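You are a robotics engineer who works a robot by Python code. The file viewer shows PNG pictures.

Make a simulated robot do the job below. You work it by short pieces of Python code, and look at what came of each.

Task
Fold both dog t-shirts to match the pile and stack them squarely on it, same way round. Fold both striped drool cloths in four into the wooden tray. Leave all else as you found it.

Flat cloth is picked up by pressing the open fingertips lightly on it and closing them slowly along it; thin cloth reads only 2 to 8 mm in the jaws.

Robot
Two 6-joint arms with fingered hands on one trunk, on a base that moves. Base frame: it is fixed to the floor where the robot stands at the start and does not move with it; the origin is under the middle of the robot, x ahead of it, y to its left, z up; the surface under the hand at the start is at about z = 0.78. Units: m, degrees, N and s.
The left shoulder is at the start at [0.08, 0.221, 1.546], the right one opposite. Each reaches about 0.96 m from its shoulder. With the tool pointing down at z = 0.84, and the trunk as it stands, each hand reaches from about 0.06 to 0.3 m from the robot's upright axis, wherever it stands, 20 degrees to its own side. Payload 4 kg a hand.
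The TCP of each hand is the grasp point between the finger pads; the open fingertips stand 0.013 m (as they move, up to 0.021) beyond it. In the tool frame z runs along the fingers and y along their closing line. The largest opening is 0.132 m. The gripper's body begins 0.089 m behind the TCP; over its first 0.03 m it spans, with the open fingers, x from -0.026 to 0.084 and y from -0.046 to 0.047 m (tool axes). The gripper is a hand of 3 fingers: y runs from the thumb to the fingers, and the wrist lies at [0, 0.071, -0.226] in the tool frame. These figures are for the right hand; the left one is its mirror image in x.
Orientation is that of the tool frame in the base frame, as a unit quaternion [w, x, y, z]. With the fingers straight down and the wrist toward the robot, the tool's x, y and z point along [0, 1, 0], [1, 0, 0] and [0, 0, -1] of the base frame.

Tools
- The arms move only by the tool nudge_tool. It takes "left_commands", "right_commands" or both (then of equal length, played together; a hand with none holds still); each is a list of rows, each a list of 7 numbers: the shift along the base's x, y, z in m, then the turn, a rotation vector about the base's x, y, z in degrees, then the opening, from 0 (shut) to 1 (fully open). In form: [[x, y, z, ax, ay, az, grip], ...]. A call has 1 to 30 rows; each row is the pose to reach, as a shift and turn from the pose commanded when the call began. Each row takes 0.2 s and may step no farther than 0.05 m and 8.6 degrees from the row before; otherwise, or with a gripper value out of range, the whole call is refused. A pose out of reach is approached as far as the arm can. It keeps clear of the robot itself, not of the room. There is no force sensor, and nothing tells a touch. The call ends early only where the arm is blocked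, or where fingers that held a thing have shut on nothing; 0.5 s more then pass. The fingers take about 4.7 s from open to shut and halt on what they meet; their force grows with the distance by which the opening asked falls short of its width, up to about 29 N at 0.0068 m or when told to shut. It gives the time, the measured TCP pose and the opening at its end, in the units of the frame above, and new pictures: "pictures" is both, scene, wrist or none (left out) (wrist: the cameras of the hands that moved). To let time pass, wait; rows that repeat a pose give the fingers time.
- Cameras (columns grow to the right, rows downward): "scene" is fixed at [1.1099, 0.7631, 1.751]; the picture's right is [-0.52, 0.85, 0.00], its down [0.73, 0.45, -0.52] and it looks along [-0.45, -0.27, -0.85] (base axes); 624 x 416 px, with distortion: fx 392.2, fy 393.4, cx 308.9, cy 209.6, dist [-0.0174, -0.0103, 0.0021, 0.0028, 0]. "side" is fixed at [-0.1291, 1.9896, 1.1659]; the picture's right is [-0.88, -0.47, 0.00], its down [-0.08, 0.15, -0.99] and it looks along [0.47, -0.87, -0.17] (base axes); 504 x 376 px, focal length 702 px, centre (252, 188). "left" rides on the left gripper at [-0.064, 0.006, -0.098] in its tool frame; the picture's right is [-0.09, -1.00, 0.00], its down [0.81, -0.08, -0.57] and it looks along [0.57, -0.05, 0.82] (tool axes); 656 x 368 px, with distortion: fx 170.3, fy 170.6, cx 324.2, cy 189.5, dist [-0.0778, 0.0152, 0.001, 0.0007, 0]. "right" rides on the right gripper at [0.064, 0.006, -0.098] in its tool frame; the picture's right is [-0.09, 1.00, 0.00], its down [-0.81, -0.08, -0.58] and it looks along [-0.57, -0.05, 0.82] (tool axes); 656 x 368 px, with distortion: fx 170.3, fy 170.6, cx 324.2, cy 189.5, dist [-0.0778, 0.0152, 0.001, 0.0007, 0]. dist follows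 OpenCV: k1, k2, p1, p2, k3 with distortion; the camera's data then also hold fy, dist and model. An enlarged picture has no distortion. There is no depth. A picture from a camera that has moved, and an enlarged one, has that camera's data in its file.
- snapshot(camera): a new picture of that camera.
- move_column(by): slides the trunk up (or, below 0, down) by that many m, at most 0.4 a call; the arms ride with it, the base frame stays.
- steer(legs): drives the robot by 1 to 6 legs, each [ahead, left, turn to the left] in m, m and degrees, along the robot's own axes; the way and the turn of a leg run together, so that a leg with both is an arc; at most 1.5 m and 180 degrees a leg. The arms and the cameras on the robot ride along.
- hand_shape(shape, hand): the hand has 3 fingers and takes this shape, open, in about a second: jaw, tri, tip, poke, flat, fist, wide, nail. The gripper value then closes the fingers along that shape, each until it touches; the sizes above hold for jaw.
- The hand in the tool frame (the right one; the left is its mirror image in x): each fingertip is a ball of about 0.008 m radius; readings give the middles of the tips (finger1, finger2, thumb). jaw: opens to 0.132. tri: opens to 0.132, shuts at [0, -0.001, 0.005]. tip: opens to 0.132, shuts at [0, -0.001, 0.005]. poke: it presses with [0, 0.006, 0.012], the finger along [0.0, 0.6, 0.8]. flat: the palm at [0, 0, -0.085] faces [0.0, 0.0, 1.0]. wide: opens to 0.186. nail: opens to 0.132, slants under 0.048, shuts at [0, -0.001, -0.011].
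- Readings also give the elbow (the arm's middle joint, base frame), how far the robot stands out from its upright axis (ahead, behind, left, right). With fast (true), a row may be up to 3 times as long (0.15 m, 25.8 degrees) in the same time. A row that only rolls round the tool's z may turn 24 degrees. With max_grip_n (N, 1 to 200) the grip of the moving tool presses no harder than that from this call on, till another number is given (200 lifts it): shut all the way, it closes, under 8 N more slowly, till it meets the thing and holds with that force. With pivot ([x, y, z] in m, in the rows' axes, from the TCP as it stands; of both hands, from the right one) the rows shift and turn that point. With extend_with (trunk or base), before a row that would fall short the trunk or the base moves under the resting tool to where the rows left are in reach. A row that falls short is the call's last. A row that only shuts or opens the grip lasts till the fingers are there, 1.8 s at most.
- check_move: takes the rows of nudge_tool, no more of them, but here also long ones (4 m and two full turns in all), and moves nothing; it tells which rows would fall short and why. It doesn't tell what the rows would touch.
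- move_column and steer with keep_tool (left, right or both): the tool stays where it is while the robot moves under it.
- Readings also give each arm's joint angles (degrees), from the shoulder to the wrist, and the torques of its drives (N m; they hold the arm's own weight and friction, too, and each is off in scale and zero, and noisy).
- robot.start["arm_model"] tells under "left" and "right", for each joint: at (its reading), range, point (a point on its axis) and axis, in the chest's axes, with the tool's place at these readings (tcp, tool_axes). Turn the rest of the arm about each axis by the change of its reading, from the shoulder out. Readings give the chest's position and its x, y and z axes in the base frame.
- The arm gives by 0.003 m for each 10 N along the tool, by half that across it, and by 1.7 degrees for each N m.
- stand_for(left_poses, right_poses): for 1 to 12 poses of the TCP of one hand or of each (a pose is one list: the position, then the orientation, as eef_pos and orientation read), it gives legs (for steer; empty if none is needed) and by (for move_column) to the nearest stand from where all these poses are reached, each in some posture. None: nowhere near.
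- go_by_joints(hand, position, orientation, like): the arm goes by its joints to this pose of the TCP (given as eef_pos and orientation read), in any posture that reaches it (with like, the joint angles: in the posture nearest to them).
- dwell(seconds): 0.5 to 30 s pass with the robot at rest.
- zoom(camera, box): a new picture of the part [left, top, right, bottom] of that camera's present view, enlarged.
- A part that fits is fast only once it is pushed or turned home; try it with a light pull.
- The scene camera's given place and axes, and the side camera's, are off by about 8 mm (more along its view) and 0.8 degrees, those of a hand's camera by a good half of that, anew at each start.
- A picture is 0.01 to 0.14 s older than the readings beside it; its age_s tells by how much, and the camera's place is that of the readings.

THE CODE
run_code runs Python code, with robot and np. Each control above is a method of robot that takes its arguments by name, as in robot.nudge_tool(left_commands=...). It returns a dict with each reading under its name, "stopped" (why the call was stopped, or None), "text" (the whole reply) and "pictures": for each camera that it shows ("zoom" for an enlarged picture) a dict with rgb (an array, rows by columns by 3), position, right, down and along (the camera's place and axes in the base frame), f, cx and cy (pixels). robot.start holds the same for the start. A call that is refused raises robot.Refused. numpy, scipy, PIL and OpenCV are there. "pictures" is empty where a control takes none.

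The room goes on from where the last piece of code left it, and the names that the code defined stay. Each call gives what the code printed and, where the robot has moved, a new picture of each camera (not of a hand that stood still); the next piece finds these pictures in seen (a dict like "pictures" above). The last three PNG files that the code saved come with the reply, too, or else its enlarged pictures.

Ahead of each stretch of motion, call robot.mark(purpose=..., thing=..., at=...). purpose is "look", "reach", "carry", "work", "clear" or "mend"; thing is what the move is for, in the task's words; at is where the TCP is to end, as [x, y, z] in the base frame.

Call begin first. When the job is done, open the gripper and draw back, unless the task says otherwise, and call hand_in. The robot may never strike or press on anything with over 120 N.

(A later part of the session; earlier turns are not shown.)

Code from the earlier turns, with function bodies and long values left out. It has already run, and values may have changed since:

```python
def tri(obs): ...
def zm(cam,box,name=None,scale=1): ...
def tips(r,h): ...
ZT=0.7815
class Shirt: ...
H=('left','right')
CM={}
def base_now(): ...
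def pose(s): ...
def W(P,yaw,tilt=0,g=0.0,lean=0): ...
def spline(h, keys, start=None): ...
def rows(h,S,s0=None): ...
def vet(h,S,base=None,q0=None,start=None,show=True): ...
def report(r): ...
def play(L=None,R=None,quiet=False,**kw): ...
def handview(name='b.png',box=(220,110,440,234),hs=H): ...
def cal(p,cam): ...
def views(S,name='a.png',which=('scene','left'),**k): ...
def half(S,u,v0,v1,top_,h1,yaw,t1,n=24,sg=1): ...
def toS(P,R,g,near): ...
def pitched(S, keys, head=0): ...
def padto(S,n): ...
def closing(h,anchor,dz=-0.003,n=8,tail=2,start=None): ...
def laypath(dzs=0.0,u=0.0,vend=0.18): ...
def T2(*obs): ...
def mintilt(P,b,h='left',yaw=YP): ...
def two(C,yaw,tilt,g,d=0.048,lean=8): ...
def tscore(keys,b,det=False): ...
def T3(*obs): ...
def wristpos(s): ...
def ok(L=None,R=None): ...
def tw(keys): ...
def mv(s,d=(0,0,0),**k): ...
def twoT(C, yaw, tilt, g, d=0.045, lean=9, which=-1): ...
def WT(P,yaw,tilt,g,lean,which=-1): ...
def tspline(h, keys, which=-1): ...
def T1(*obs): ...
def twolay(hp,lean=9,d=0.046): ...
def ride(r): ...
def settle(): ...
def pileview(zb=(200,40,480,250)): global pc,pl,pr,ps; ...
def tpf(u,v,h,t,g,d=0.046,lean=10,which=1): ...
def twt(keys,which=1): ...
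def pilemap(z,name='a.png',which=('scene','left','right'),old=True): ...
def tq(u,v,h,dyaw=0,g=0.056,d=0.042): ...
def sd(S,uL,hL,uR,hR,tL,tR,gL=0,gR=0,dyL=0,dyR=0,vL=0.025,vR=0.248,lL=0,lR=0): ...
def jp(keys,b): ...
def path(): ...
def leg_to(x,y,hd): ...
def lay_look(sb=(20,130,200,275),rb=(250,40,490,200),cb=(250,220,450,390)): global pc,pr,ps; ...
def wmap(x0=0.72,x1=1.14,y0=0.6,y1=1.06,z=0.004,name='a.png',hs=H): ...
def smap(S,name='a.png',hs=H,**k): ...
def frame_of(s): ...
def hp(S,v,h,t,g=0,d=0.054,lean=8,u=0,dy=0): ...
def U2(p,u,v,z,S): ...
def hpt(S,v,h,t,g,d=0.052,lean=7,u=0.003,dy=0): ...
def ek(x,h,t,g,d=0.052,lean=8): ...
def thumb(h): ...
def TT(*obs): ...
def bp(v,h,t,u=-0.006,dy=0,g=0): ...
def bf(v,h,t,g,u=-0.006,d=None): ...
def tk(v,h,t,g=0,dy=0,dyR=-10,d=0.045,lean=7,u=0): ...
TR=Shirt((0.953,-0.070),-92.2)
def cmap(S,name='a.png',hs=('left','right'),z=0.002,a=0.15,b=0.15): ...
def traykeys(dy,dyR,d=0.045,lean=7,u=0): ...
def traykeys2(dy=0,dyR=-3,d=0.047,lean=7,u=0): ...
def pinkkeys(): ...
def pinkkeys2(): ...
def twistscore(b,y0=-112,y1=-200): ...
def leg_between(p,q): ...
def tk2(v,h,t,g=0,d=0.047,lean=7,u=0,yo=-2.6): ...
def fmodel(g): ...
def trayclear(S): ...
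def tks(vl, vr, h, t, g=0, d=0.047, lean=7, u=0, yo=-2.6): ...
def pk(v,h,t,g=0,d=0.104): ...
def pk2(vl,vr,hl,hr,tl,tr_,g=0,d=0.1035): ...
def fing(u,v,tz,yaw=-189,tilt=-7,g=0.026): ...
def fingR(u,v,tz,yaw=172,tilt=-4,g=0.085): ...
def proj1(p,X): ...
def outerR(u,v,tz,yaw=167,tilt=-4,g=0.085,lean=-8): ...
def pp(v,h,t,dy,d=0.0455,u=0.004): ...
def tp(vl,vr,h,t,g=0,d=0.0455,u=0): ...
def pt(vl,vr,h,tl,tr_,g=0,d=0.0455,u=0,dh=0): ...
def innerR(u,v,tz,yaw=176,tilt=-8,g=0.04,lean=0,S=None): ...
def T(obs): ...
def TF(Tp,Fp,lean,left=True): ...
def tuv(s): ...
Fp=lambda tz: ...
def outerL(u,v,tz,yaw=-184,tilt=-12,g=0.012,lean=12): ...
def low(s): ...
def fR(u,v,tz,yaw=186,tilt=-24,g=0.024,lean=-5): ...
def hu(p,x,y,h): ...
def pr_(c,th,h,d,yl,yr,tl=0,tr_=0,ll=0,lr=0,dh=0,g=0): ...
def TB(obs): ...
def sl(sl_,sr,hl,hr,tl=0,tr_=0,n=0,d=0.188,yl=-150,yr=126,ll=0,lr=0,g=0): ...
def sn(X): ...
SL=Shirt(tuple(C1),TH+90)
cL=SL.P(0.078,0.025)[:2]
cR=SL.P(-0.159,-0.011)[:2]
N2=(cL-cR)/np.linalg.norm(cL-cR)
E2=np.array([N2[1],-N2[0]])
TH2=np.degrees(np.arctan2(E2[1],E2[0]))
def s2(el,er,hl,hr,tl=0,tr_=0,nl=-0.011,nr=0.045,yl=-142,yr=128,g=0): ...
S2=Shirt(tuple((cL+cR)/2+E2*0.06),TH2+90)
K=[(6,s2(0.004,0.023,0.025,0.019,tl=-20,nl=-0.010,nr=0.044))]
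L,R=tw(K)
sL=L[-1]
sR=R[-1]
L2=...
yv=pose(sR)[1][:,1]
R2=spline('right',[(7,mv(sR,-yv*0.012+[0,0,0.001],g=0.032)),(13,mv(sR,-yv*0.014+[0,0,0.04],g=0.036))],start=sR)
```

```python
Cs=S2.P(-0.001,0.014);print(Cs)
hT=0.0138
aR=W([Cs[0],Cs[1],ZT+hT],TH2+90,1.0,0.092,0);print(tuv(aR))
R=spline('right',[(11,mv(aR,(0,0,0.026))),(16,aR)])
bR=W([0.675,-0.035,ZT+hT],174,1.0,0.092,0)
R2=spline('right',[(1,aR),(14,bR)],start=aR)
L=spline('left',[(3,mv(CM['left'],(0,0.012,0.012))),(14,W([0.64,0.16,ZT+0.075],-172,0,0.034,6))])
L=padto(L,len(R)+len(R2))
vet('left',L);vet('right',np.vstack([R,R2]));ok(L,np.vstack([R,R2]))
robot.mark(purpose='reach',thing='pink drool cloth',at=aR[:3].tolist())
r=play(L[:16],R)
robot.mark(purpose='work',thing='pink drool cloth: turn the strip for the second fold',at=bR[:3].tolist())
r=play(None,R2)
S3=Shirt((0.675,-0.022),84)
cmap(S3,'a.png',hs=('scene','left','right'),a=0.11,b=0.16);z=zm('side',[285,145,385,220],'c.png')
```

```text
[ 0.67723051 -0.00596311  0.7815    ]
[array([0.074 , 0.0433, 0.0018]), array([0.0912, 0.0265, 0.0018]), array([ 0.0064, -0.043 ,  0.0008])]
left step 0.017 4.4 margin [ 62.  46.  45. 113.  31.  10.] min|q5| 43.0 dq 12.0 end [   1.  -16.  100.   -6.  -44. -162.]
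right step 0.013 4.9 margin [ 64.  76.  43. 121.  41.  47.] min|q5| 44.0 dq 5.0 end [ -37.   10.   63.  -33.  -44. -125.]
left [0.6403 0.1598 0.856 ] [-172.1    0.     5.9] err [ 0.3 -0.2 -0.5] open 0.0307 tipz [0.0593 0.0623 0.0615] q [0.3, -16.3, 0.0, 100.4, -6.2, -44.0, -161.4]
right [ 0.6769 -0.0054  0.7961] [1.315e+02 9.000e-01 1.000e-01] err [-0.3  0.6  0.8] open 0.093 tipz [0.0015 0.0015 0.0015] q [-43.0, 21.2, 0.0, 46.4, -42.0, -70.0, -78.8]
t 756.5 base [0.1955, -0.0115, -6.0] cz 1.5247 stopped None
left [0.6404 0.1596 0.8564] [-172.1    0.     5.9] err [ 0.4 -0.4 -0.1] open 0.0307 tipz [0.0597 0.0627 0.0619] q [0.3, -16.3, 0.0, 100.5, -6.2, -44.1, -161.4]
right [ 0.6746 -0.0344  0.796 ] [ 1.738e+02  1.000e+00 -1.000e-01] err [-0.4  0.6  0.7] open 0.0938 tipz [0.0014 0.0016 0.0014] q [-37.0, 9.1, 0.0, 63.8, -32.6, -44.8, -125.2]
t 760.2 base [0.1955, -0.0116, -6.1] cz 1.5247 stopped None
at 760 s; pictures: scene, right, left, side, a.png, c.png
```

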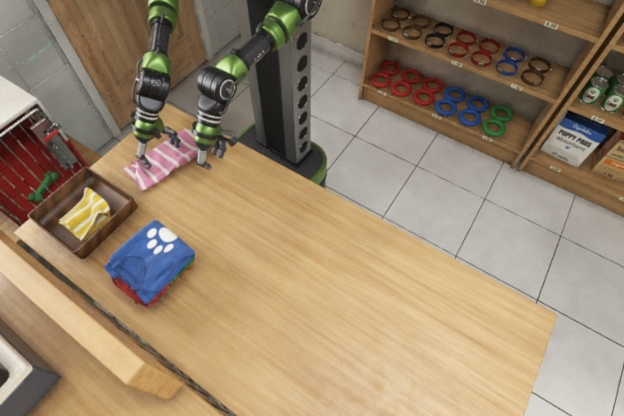

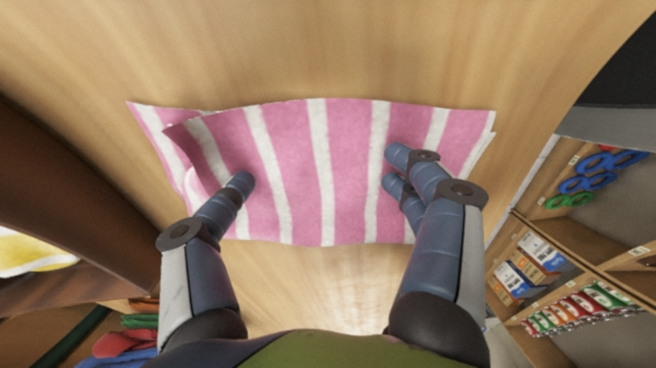

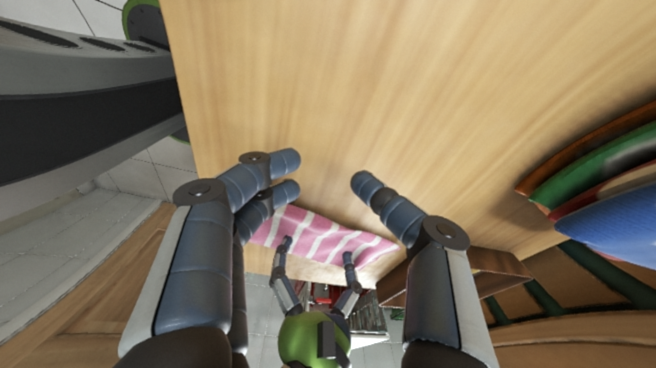

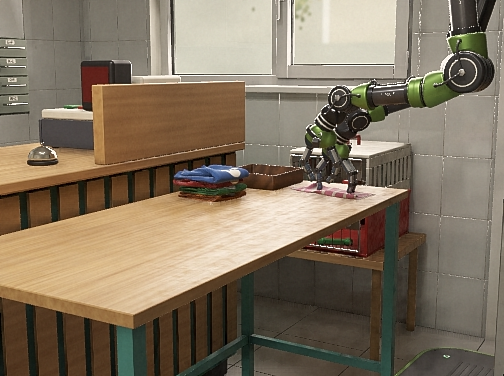

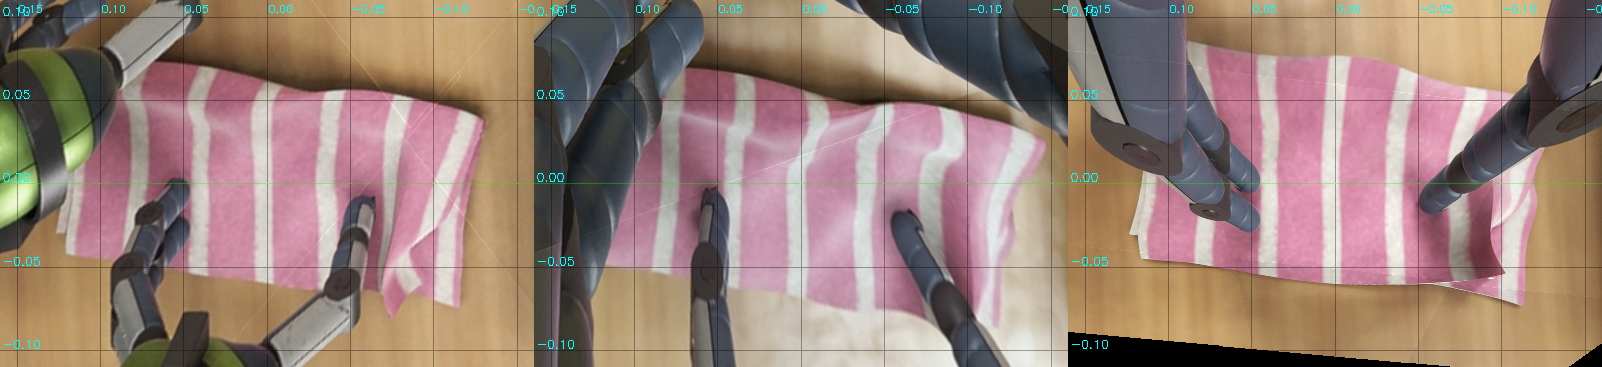

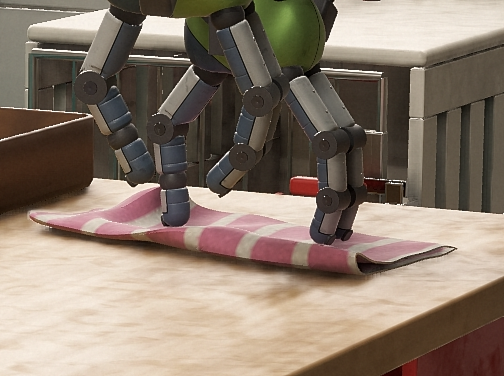

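```python
def mp(vl,vr,h,t=3.5,g=0.034,ul=0.036,ur=-0.028,lean=11,dy=0,S=None):
    S=S or S3
    return W(S.P(ul,vl,h),S.ang+90-360+dy,t,g,lean),W(S.P(ur,vr,h),S.ang+90+dy,t,g,-lean)
for ln in (8,9,10,11,12,13):
    a,b=mp(0,0,0.013,lean=ln)
    t=robot.check_move(left_commands=rows('left',np.array([a])),right_commands=rows('right',np.array([b])))['text']
    print(ln,t[:160].replace('\n',' | '))
```

```text
8 every row is in reach | left fingertips at the last pose, as now bent (base frame): [[0.655, 0.027, 0.788], [0.653, 0.004, 0.792], [0.703, 0.01, 0.788]] | right fin
9 every row is in reach | left fingertips at the last pose, as now bent (base frame): [[0.655, 0.027, 0.788], [0.653, 0.004, 0.792], [0.703, 0.01, 0.788]] | right fin
10 every row is in reach | left fingertips at the last pose, as now bent (base frame): [[0.655, 0.027, 0.788], [0.653, 0.004, 0.792], [0.703, 0.01, 0.788]] | right fin
11 every row is in reach | left fingertips at the last pose, as now bent (base frame): [[0.655, 0.027, 0.788], [0.653, 0.004, 0.792], [0.703, 0.01, 0.788]] | right fin
12 every row is in reach | left fingertips at the last pose, as now bent (base frame): [[0.655, 0.027, 0.788], [0.653, 0.004, 0.793], [0.703, 0.01, 0.788]] | right fin
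13 every row is in reach | left fingertips at the last pose, as now bent (base frame): [[0.655, 0.027, 0.787], [0.653, 0.004, 0.793], [0.703, 0.01, 0.788]] | right fin
at 760 s; pictures: scene, side
```

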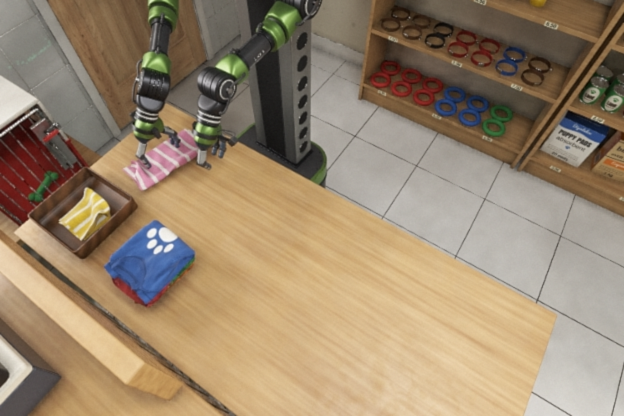

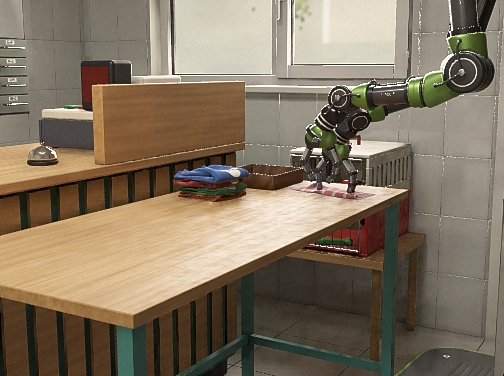

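```python
for ln in (4,5,6,7):
    a,b=mp(0,0,0.013,lean=ln)
    t=robot.check_move(left_commands=rows('left',np.array([a])),right_commands=rows('right',np.array([b])))['text']
    print(ln,t[:120].replace('\n',' | '))
a,b=mp(0,0,0.040,t=3,lean=9)
R=spline('right',[(3,mv(CM['right'],(0,0,0.02))),(14,b)])
L=spline('left',[(2,CM['left'].copy()),(14,a)])
vet('left',L);vet('right',R);ok(L,R)
robot.mark(purpose='reach',thing='pink drool cloth: middle of the strip',at=S3.P(0.036,0,0.013).tolist())
r=play(L,R)
views(S3,'a.png',('scene','left','right'),u0=-0.09,u1=0.09,v0=-0.14,v1=0.14,z=0.003,res=0.0005,lines=(0,));z=zm('side',[285,145,385,220],'c.png');handview('b.png',box=(180,70,480,240))
```

```text
4 every row is in reach | left fingertips at the last pose, as now bent (base frame): [[0.655, 0.028, 0.789], [0.653, 0.004,
5 every row is in reach | left fingertips at the last pose, as now bent (base frame): [[0.655, 0.028, 0.789], [0.653, 0.004,
6 every row is in reach | left fingertips at the last pose, as now bent (base frame): [[0.655, 0.028, 0.789], [0.653, 0.004,
7 every row is in reach | left fingertips at the last pose, as now bent (base frame): [[0.655, 0.028, 0.789], [0.653, 0.004,
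left step 0.019 1.9 margin [ 89.  50.  47. 157.  71.  10.] min|q5| 41.0 dq 2.0 end [ -18.   -2.   81.   -6.  -41. -156.]
right step 0.009 1.3 margin [ 70.  70.  61. 131.  68.  34.] min|q5| 43.0 dq 3.0 end [ -30.    4.   74.  -17.  -43. -138.]
left [0.6795 0.0133 0.8215] [-186.    3.    9.] err [ 0.7 -0.5  0. ] open 0.0307 tipz [0.0255 0.0298 0.0258] q [-18.0, -2.0, 0.0, 81.4, -6.0, -41.8, -155.8]
right [ 0.6719 -0.0493  0.8215] [173.9   2.8  -9.1] err [-0.2  0.5  0. ] open 0.033 tipz [0.0267 0.0298 0.026 ] q [-30.5, 3.5, 0.0, 75.2, -16.9, -43.1, -137.8]
t 763.7 base [0.1955, -0.0116, -6.0] cz 1.5247 stopped None
at 764 s; pictures: scene, right, left, side, a.png, c.png, b.png
```

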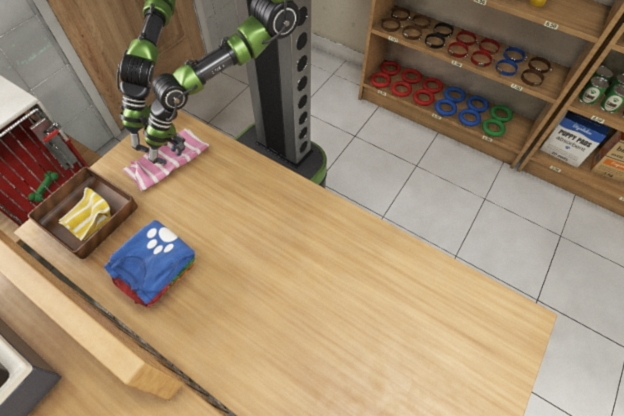

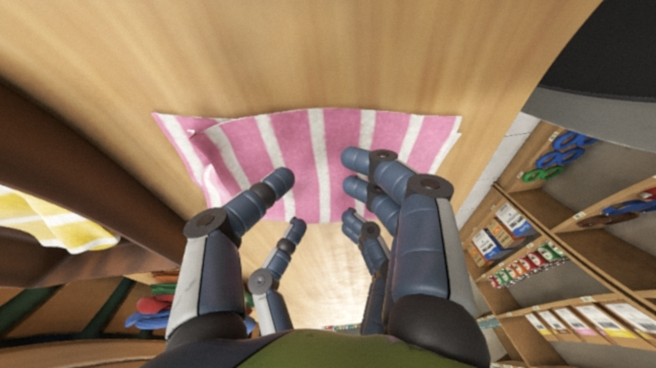

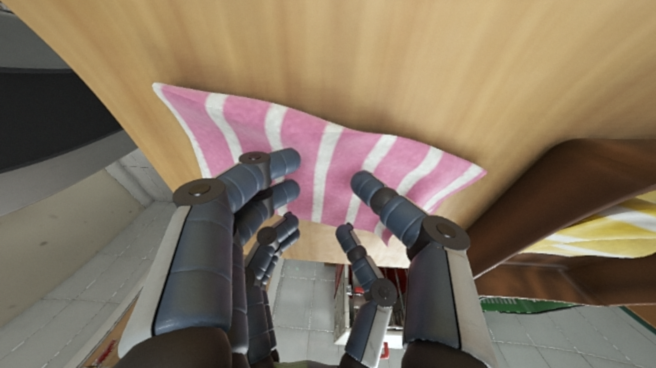

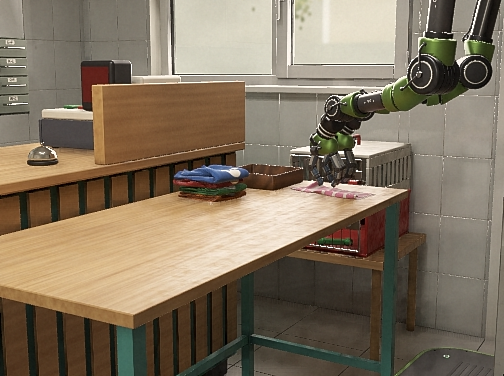

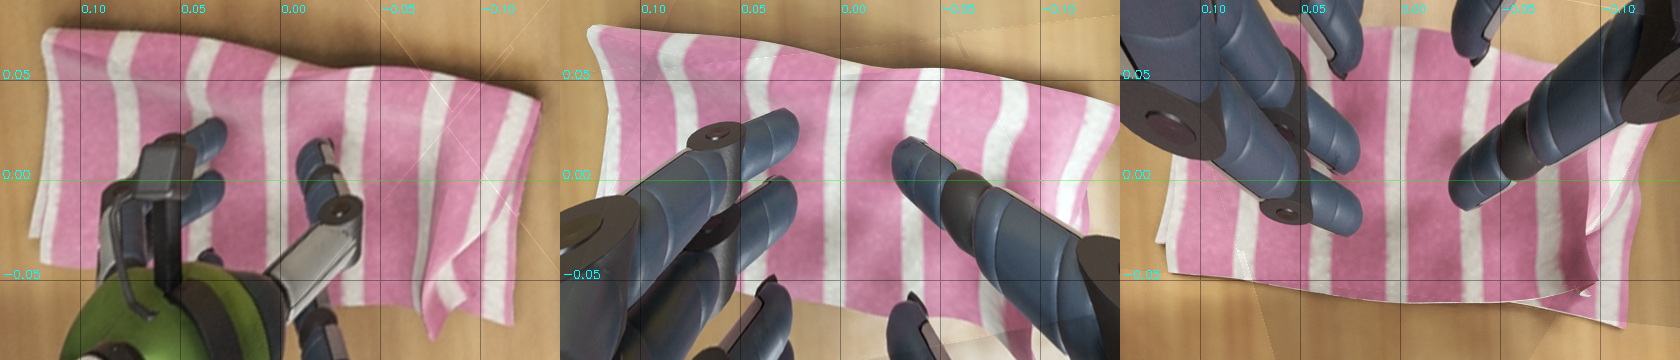

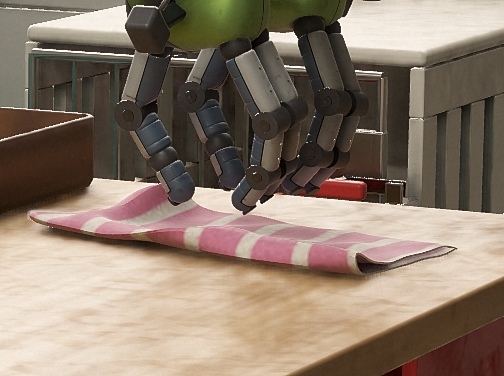

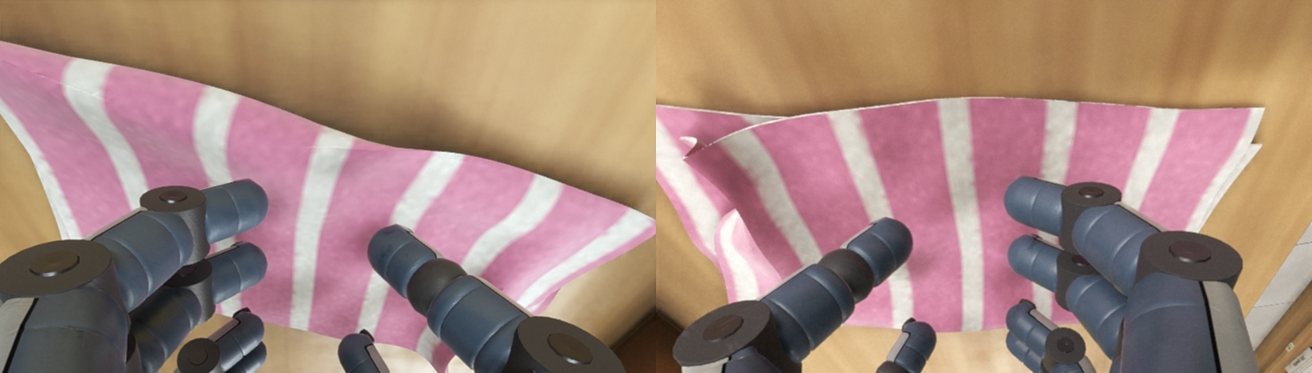

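```python
a,b=mp(-0.002,0.002,0.0124,t=3,g=0.038,ul=0.041,ur=-0.023,lean=9,dy=-3.5)
def tuv3(s):
    P,Rm=pose(s);g=s[6]/2+0.0085
    return [np.r_[S3.uv(x),x[2]-ZT-0.008].round(4) for x in (P+Rm@np.array(q) for q in ([0.012,g,0.005],[-0.012,g,0.005],[0,-g,0.004]))]
print(tuv3(a),tuv3(b))
L=spline('left',[(3,mv(a,(0,0,0.014))),(7,a)]);R=spline('right',[(3,mv(b,(0,0,0.014))),(7,b)])
Lc=closing('left',0,dz=-0.0035,n=11,start=a);Rc=closing('right',0,dz=-0.0035,n=11,start=b)
vet('left',np.vstack([L,Lc]));vet('right',np.vstack([R,Rc]));ok(np.vstack([L,Lc]),np.vstack([R,Rc]))
r=play(L,R)
for h in H: print(h,[np.r_[S3.uv(t),t[2]-ZT-0.008].round(4) for t in tips(r,h)])
handview('a.png',box=(220,100,440,224))
r=play(Lc,Rc)
for h in H: print(h,[np.r_[S3.uv(t),t[2]-ZT-0.008].round(4) for t in tips(r,h)])
handview('b.png',box=(220,100,440,224));z=zm('side',[295,155,375,215],'c.png')
```

```text
[array([0.0303, 0.0264, 0.0028]), array([ 0.054,  0.025, -0.001]), array([ 0.0385, -0.0292, -0.001 ])] [array([-0.0326,  0.0304, -0.001 ]), array([-0.0089,  0.0289,  0.0028]), array([-0.0238, -0.0253, -0.001 ])]
left step 0.006 1.7 margin [ 89.  64.  66. 158.  74.   8.] min|q5| 35.0 dq 4.0 end [ -16.    0.   73.   -1.  -35. -164.]
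right step 0.006 1.7 margin [ 75.  70.  64. 141.  72.  34.] min|q5| 39.0 dq 4.0 end [ -32.    6.   66.  -23.  -39. -128.]
left [0.6823 0.0178 0.7958] [-189.5    2.8    9. ] err [ 1.  -0.8  1.9] open 0.039 tipz [0.0008 0.0032 0.0022] q [-16.5, -0.2, 0.0, 74.8, -1.4, -36.5, -163.1]
right [ 0.6707 -0.0439  0.7964] [170.6   2.6  -9.1] err [0.1 0.8 2.5] open 0.0386 tipz [0.0014 0.0048 0.0012] q [-31.9, 5.3, 0.0, 68.4, -22.7, -40.0, -128.5]
t 765.7 base [0.1955, -0.0116, -6.1] cz 1.5248 stopped None
left [array([0.0532, 0.0225, 0.0008]), array([0.0291, 0.0241, 0.0032]), array([ 0.0382, -0.0297,  0.0022])]
right [array([-0.032 ,  0.0296,  0.0014]), array([-0.0074,  0.0279,  0.0048]), array([-0.0234, -0.0241,  0.0012])]
left [0.6819 0.0177 0.7945] [-189.5    3.     8.9] err [ 0.6 -0.9  4.1] open 0.0112 tipz [0.0008 0.0041 0.0038] q [-16.5, 0.1, 0.0, 74.2, -1.5, -36.5, -163.0]
right [ 0.6706 -0.0433  0.7946] [170.4   2.9  -9.2] err [-0.   1.4  4.2] open 0.0122 tipz [0.0005 0.0045 0.0042] q [-31.8, 5.7, 0.0, 67.6, -22.6, -39.7, -128.5]
t 769.6 base [0.1955, -0.0115, -6.0] cz 1.5247 stopped None
left [array([0.0534, 0.0058, 0.0008]), array([0.0282, 0.0056, 0.0041]), array([ 0.0389, -0.0111,  0.0038])]
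right [array([-0.0325,  0.0133,  0.0005]), array([-0.0087,  0.011 ,  0.0045]), array([-0.0213, -0.0056,  0.0042])]
at 770 s; pictures: scene, right, left, side, a.png, b.png, c.png
```

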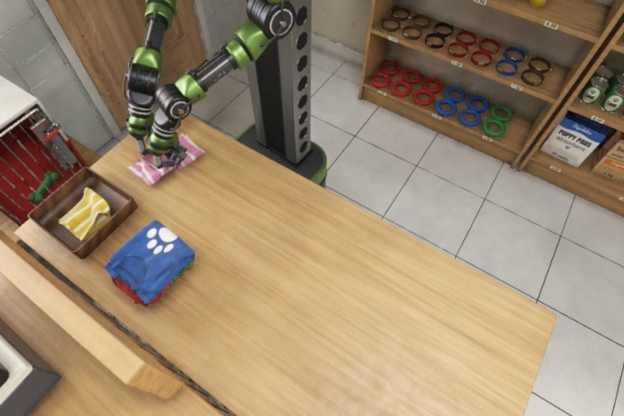

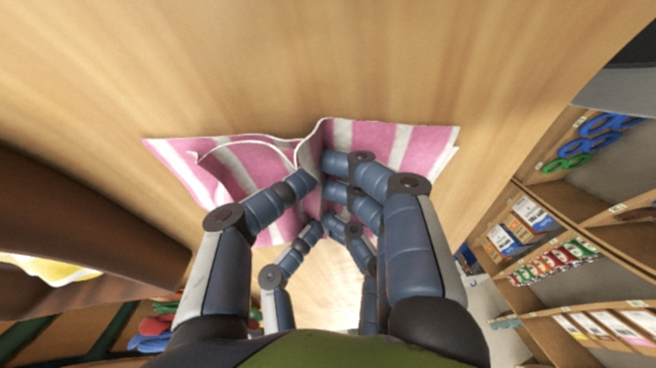

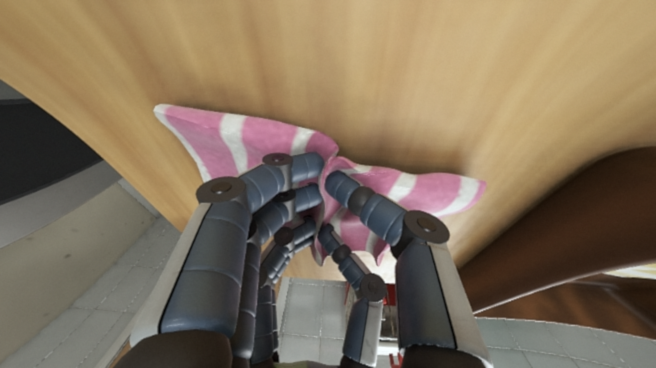

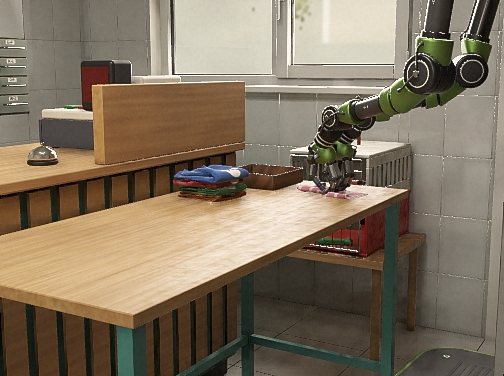

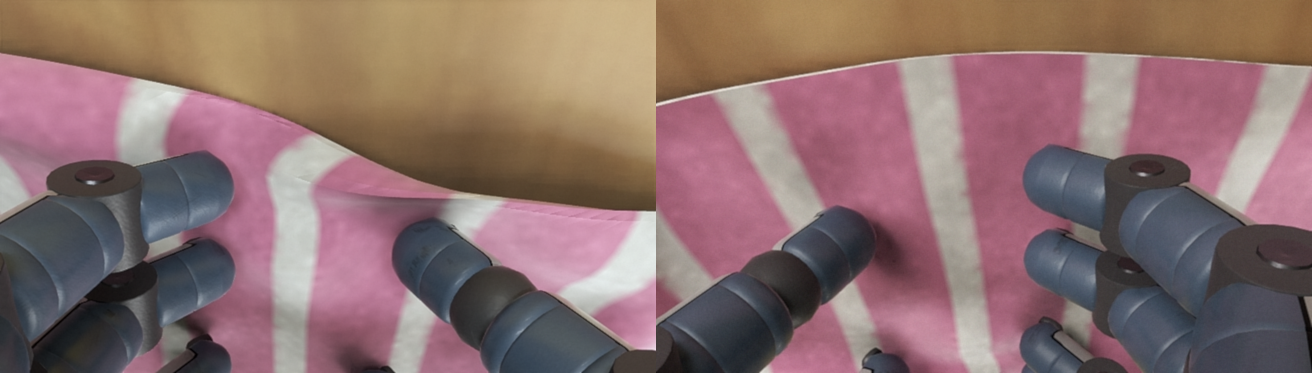

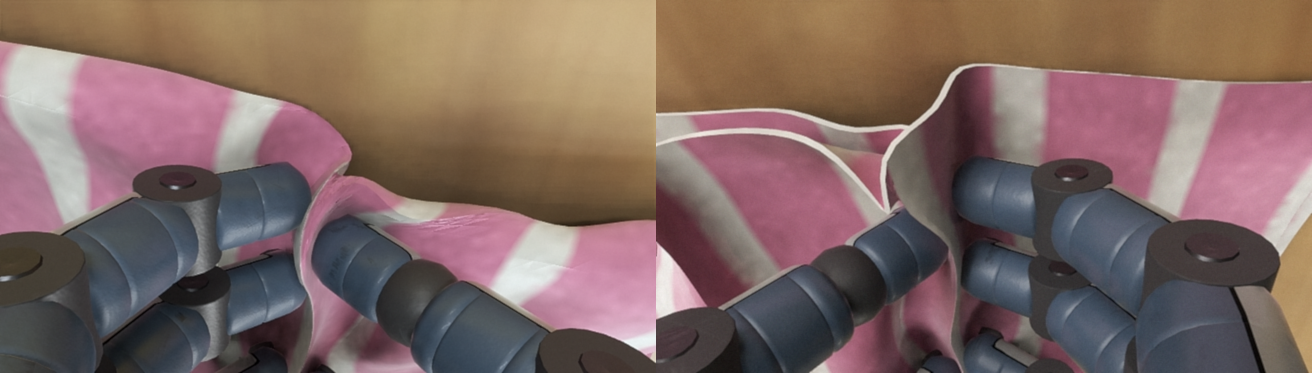

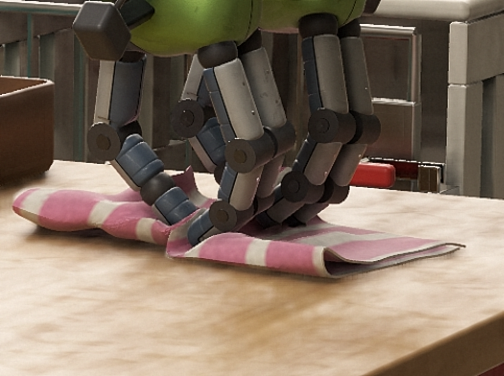

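```python
p0=zm('right',[255,110,365,210],'a.png')
views(S3,'c.png',('scene','right'),u0=-0.09,u1=0.09,v0=-0.14,v1=0.14,z=0.002,res=0.0005,lines=(0,))
robot.mark(purpose='work',thing='pink drool cloth: second fold',at=S3.P(0.041,0,0.15).tolist())
L=spline('left',[(3,mv(CM['left'],(0,0,0.008))),(9,mv(CM['left'],(0,0,0.042),tilt=1))]);R=spline('right',[(3,mv(CM['right'],(0,0,0.008))),(9,mv(CM['right'],(0,0,0.042),tilt=1))])
vet('left',L);vet('right',R);ok(L,R);r=play(L,R)
handview('b.png',box=(200,90,460,236))
```

```text
left step 0.008 0.5 margin [ 90.  63.  63. 162.  74.   8.] min|q5| 35.0 dq 2.0 end [ -17.   -3.   84.   -2.  -41. -163.]
right step 0.008 0.5 margin [ 75.  69.  64. 141.  70.  42.] min|q5| 39.0 dq 2.0 end [ -32.    3.   77.  -23.  -45. -130.]
left [0.6817 0.0177 0.8325] [-189.4    1.1    9.1] err [ 0.4 -0.9  0.1] open 0.0074 tipz [0.0365 0.0413 0.0408] q [-16.8, -3.3, 0.0, 84.3, -2.3, -41.2, -162.1]
right [ 0.6699 -0.0442  0.8322] [170.7   0.9  -9. ] err [-0.7  0.5 -0.2] open 0.0078 tipz [0.0372 0.0412 0.0404] q [-32.6, 2.3, 0.0, 78.1, -22.5, -45.3, -130.0]
t 771.8 base [0.1955, -0.0115, -6.0] cz 1.5247 stopped None
at 772 s; pictures: scene, right, left, side, a.png, c.png, b.png
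```

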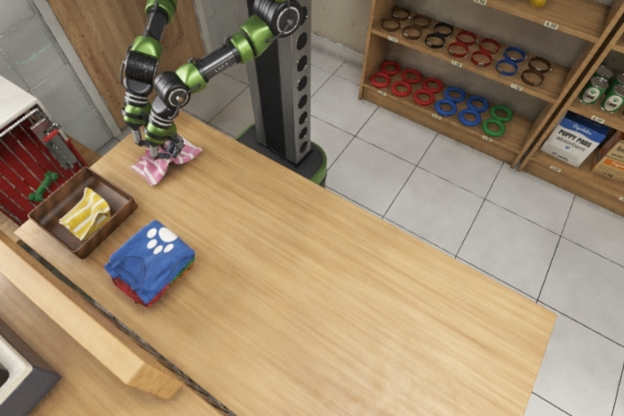

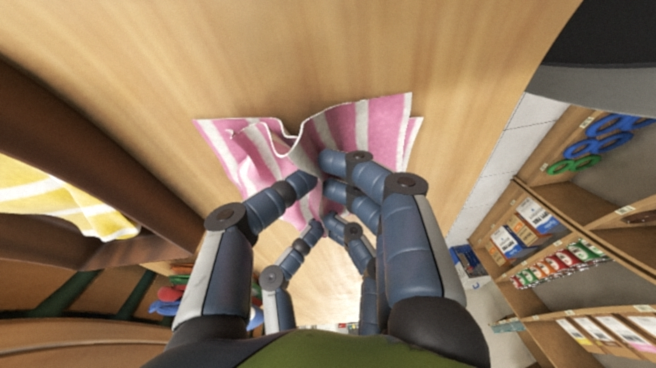

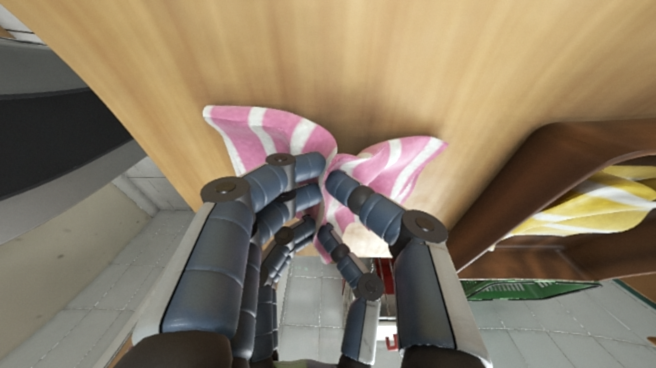

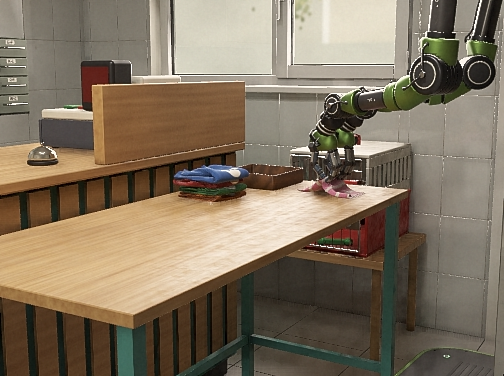

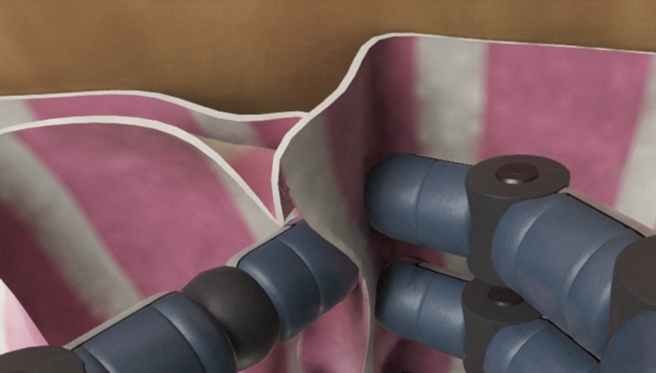

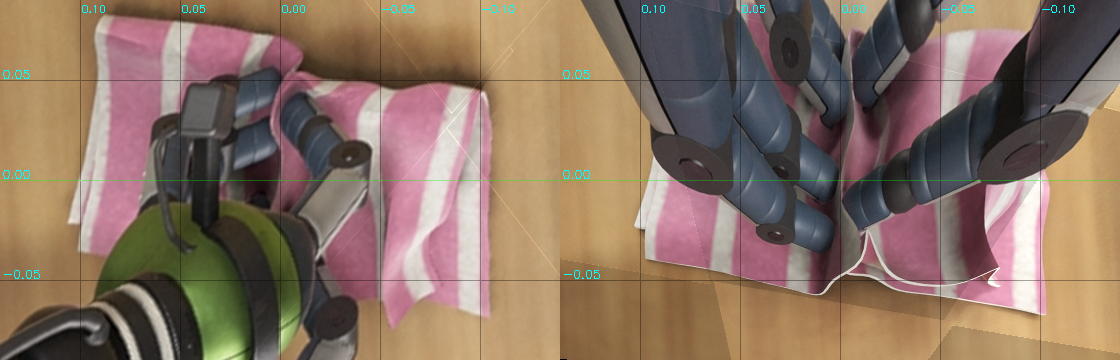

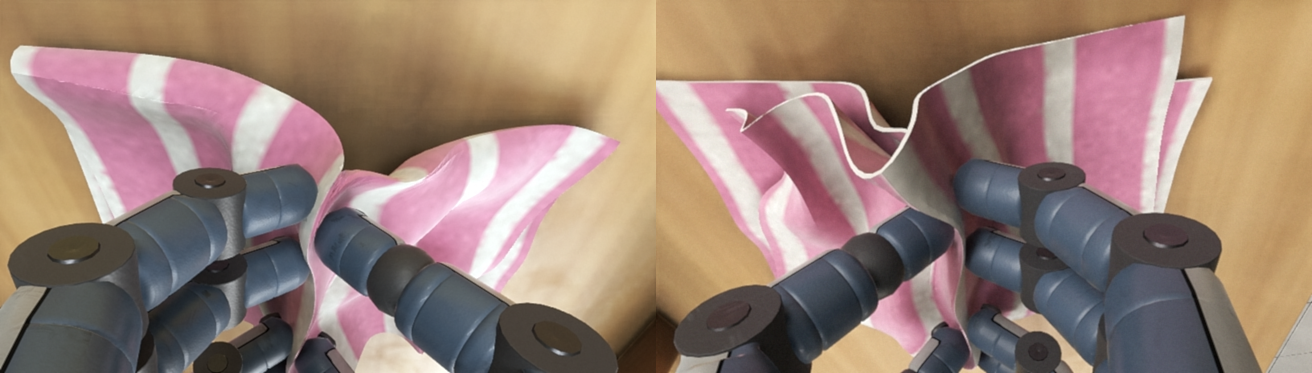

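```python
cen=(CM['left'][:2]+CM['right'][:2])/2;dv=CM['left'][:2]-CM['right'][:2];D0=np.linalg.norm(dv);th0=np.degrees(np.arctan2(-dv[0],dv[1]));print(cen,D0,th0,CM['left'][3],CM['right'][3])
def hold(c,th,h,t,dh=0,g=0,tr_=None,d=None,lean=9):
    d=d or D0;n=np.array([-np.sin(np.radians(th)),np.cos(np.radians(th))])
    return W(np.r_[np.array(c)[:2]+n*d/2,ZT+h+dh/2],th-th0-189.5,t,g,lean),W(np.r_[np.array(c)[:2]-n*d/2,ZT+h-dh/2],th-th0+170.5,t if tr_ is None else tr_,g,-lean)
L,R=tw([(11,hold((0.69,-0.025),-7,0.155,-4))])
vet('left',L);vet('right',R);ok(L,R);r=play(L,R)
handview('b.png',box=(200,70,460,236));pc=zm('side',[295,125,375,205],'c.png');pa=zm('scene',[105,110,205,200],'a.png')
```

```text
[ 0.67594076 -0.0130493 ] 0.06412487816752557 -9.57633437499724 -189.5 170.5
left step 0.014 0.8 margin [ 88.  61.  44. 156.  62.   9.] min|q5| 41.0 dq 3.0 end [ -19.   -5.  103.   -8.  -53. -156.]
right step 0.014 0.7 margin [ 75.  65.  50. 141.  59.  32.] min|q5| 45.0 dq 3.0 end [ -31.   -1.   97.  -19.  -56. -140.]
left [0.6942 0.0064 0.9359] [-186.9   -3.6    9. ] err [ 0.3 -0.4 -0.6] open 0.0074 tipz [0.1392 0.1436 0.1448] q [-19.4, -5.5, 0.0, 102.9, -8.0, -53.6, -155.7]
right [ 0.6858 -0.0558  0.9364] [172.8  -3.8  -9.2] err [-0.3  1.  -0.1] open 0.0078 tipz [0.1406 0.1447 0.1453] q [-31.1, -0.8, 0.0, 98.0, -19.2, -56.3, -139.4]
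t 774.7 base [0.1955, -0.0116, -6.0] cz 1.5247 stopped None
at 775 s; pictures: scene, right, left, side, b.png, c.png, a.png
```

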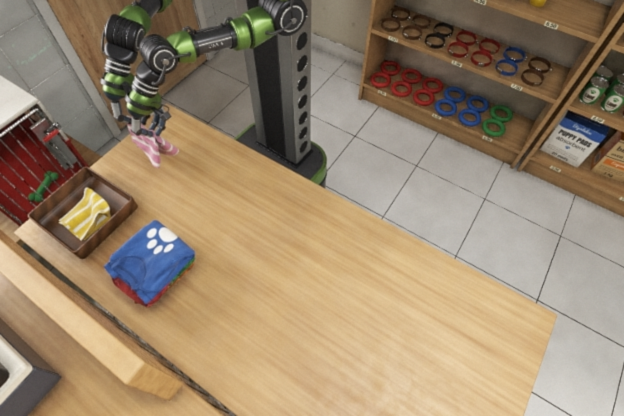

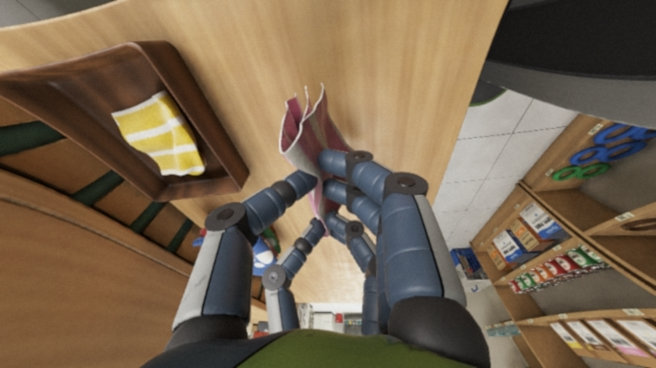

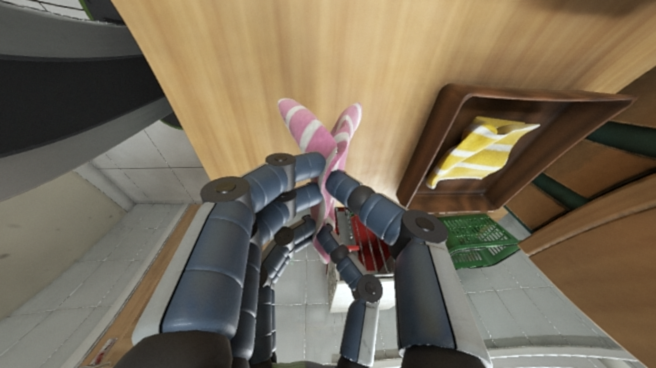

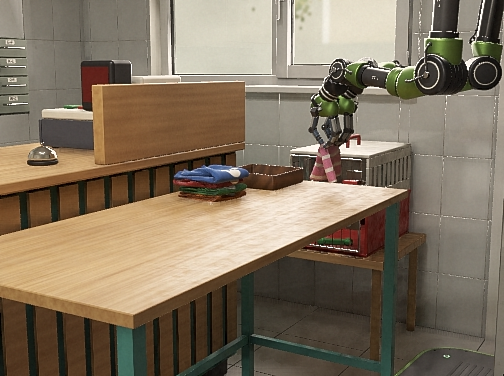

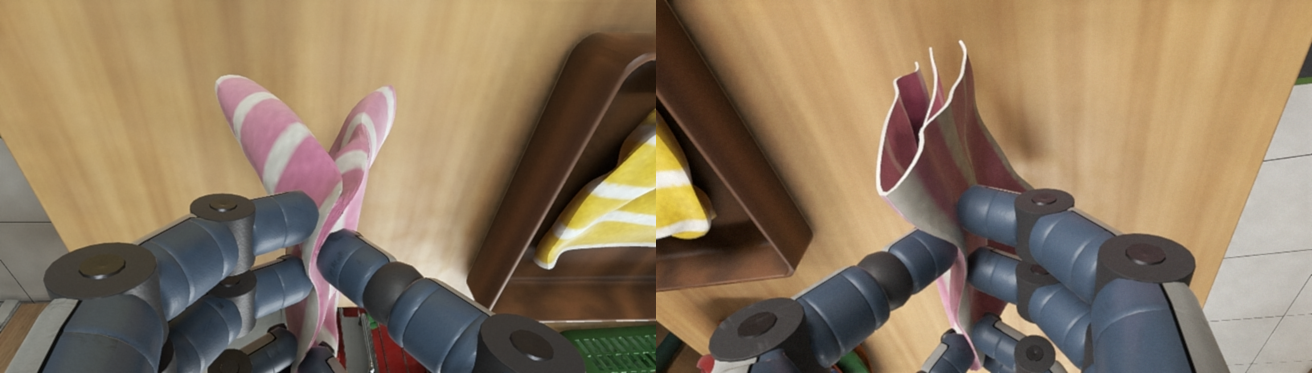

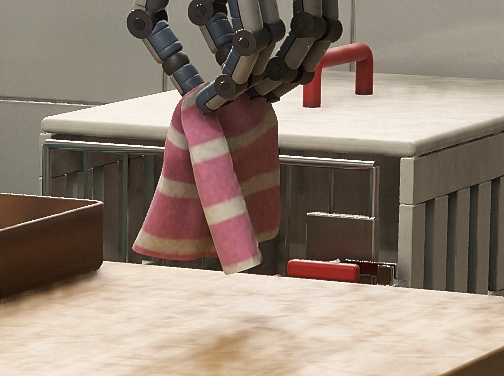

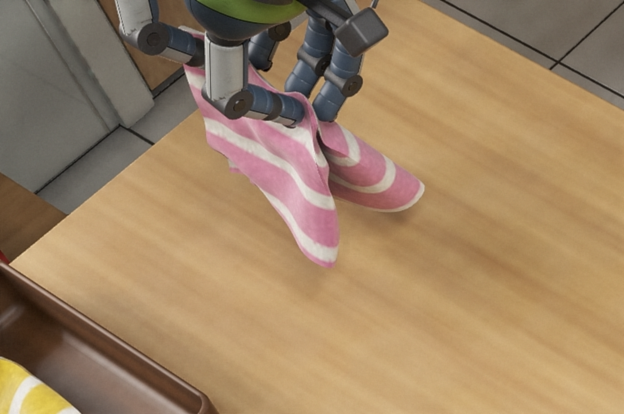

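```python
pl=zm('left',[200,70,460,236]);pr=zm('right',[200,70,460,236])
A_=cal(pa,'scene');C_=cal(pc,'side');Lc_=cal(pl,'left');Rc_=cal(pr,'right')
HS=Shirt((0.69,-0.025),83)
def TH_(obs):
    X,e=tri(obs);return np.r_[HS.uv(X),X[2]-ZT].round(4),np.round(e,4)
print('far crease end',TH_([(A_,330,266),(C_,134,250),(Lc_,388,88)]))
print('near crease end',TH_([(A_,422,188),(C_,240,272),(Lc_,222,77)]))
pr3=zm('right',[265,75,345,165],'a.png')
ps3=zm('side',[305,145,355,190],'b.png')
cmap(TR,'c.png',hs=('scene','left','right'),z=0.012,a=0.12,b=0.12)
```

```text
far crease end (array([ 0.0516, -0.0404,  0.0476]), array([0.0015, 0.0005, 0.0012]))
near crease end (array([0.0477, 0.0406, 0.0422]), array([0.0022, 0.0036, 0.0015]))
at 775 s; pictures: a.png, b.png, c.png
```

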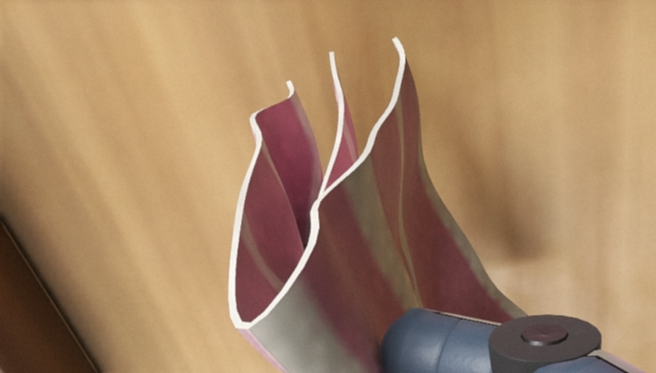

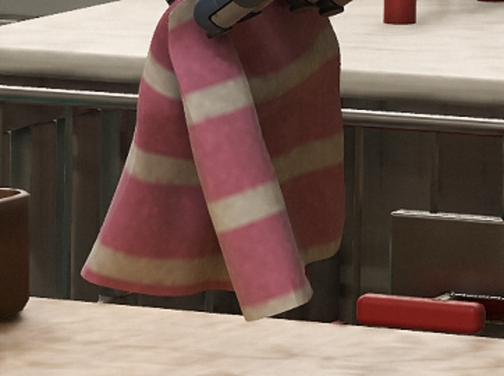

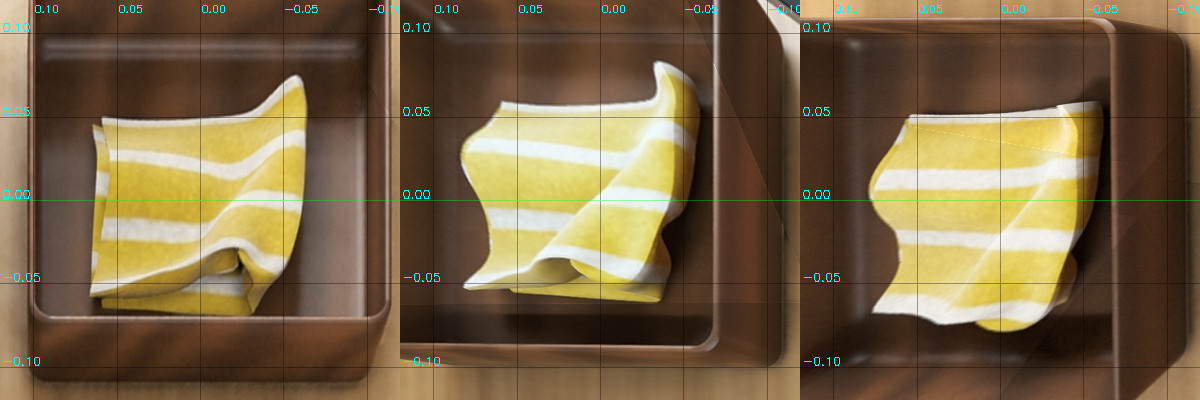

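```python
def ht(v,h,t,u=0.018,dv=0,dh=0,g=0,tr_=None):
    th=-2.2+np.degrees(np.arcsin(-dv/D0))
    return hold(TR.P(u,v,0),th,h,t,dh,g,tr_)
Kall=[(8,ht(-0.15,0.185,-20,0.0)),(16,ht(-0.03,0.178,-40)),(22,ht(0.03,0.162,-46)),(27,ht(0.05,0.14,-46)),(34,ht(0.0,0.118,-46)),(41,ht(-0.035,0.085,-40)),(48,ht(-0.055,0.06,-20)),(52,ht(-0.055,0.06,-4))]
L,R=tw(Kall)
for cz in (1.46,1.44,1.42,1.40):
    B=list(base_now());B[3]=cz;print(cz)
    vet('left',L,base=tuple(B));vet('right',R,base=tuple(B))
print(trayclear(L).min(0),trayclear(R).min(0))
```

```text
1.46
left step 0.02 5.3 margin [84. 62. 35. 44. 51. 14.] min|q5| 22.0 dq 11.0 end [ -17.   32.   47.  -14.  -35. -148.]
right step 0.021 5.3 margin [76. 67. 38. 27. 49.  9.] min|q5| 12.0 dq 18.0 end [ -15.   33.   44.   -3.  -33. -163.]
1.44
left step 0.02 5.3 margin [84. 62. 32. 54. 48. 14.] min|q5| 23.0 dq 10.0 end [ -17.   30.   53.  -13.  -39. -149.]
right step 0.021 5.3 margin [76. 67. 37. 40. 46.  9.] min|q5| 13.0 dq 14.0 end [ -15.   32.   50.   -3.  -37. -163.]
1.42
left step 0.02 5.3 margin [84. 63. 30. 64. 45. 14.] min|q5| 23.0 dq 9.0 end [ -17.   30.   57.  -12.  -43. -150.]
right step 0.021 5.3 margin [76. 68. 35. 55. 43.  8.] min|q5| 13.0 dq 12.0 end [ -15.   31.   55.   -2.  -41. -164.]
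1.4
left step 0.02 5.3 margin [84. 64. 27. 73. 41. 13.] min|q5| 22.0 dq 8.0 end [ -17.   29.   62.  -11.  -47. -152.]
right step 0.021 5.3 margin [76. 69. 33. 71. 39.  8.] min|q5| 13.0 dq 9.0 end [ -15.   30.   60.   -2.  -45. -164.]
[0.00135244 0.04003901] [0.00137348 0.04003901]
at 775 s; pictures: none, as the robot has not moved
```

```python
robot.mark(purpose='carry',thing='pink drool cloth',at=TR.P(-0.014,-0.05,0.06).tolist())
r=robot.move_column(by=-0.09,keep_tool='both');print(r['stopped']);ride(r);report(r)
L,R=tw([(8,ht(-0.16,0.186,-20,0.0)),(16,ht(-0.035,0.182,-40)),(23,ht(0.035,0.160,-46))])
vet('left',L);vet('right',R);ok(L,R);r=play(L,R)
pc=zm('side',[225,115,325,195],'c.png');pa=zm('scene',[5,150,135,262],'a.png');handview('b.png',box=(180,70,480,260))
```

```text
None
left [0.694  0.0062 0.9372] [-186.9   -3.7    9.1] err [ 0.3 -0.4 -0.6] open 0.0074 tipz [0.1405 0.1449 0.1461] q [-19.4, -3.5, 0.0, 116.0, -6.9, -68.4, -157.9]
right [ 0.6858 -0.0563  0.9369] [172.8  -4.   -9.2] err [-0.3  1.  -0.1] open 0.0078 tipz [0.1411 0.1452 0.1459] q [-31.1, 1.1, 0.0, 110.9, -16.8, -70.4, -144.5]
t 777.4 base [0.1955, -0.0116, -6.0] cz 1.4364 stopped None
left step 0.019 2.9 margin [84. 63. 31. 71. 47. 14.] min|q5| 23.0 dq 7.0 end [-20.  25.  59. -93. -23. -76.]
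right step 0.019 2.9 margin [76. 67. 37. 67. 45. 19.] min|q5| 13.0 dq 12.0 end [-18.  26.  59. -97. -13. -73.]
left [ 0.989  -0.0576  0.9393] [-182.3  -46.     9.1] err [ 0.5 -0.3 -2.2] open 0.0069 tipz [0.1382 0.1431 0.1538] q [-19.9, 24.7, 0.0, 60.5, -91.3, -23.1, -77.9]
right [ 0.9862 -0.1199  0.9398] [178.  -46.1  -9. ] err [ 0.1  1.5 -1.7] open 0.0038 tipz [0.1402 0.1424 0.1539] q [-18.2, 24.9, 0.0, 60.4, -94.0, -13.6, -76.0]
t 782.5 base [0.1955, -0.0116, -6.0] cz 1.4364 stopped None
at 783 s; pictures: scene, right, left, side, c.png, a.png, b.png
```

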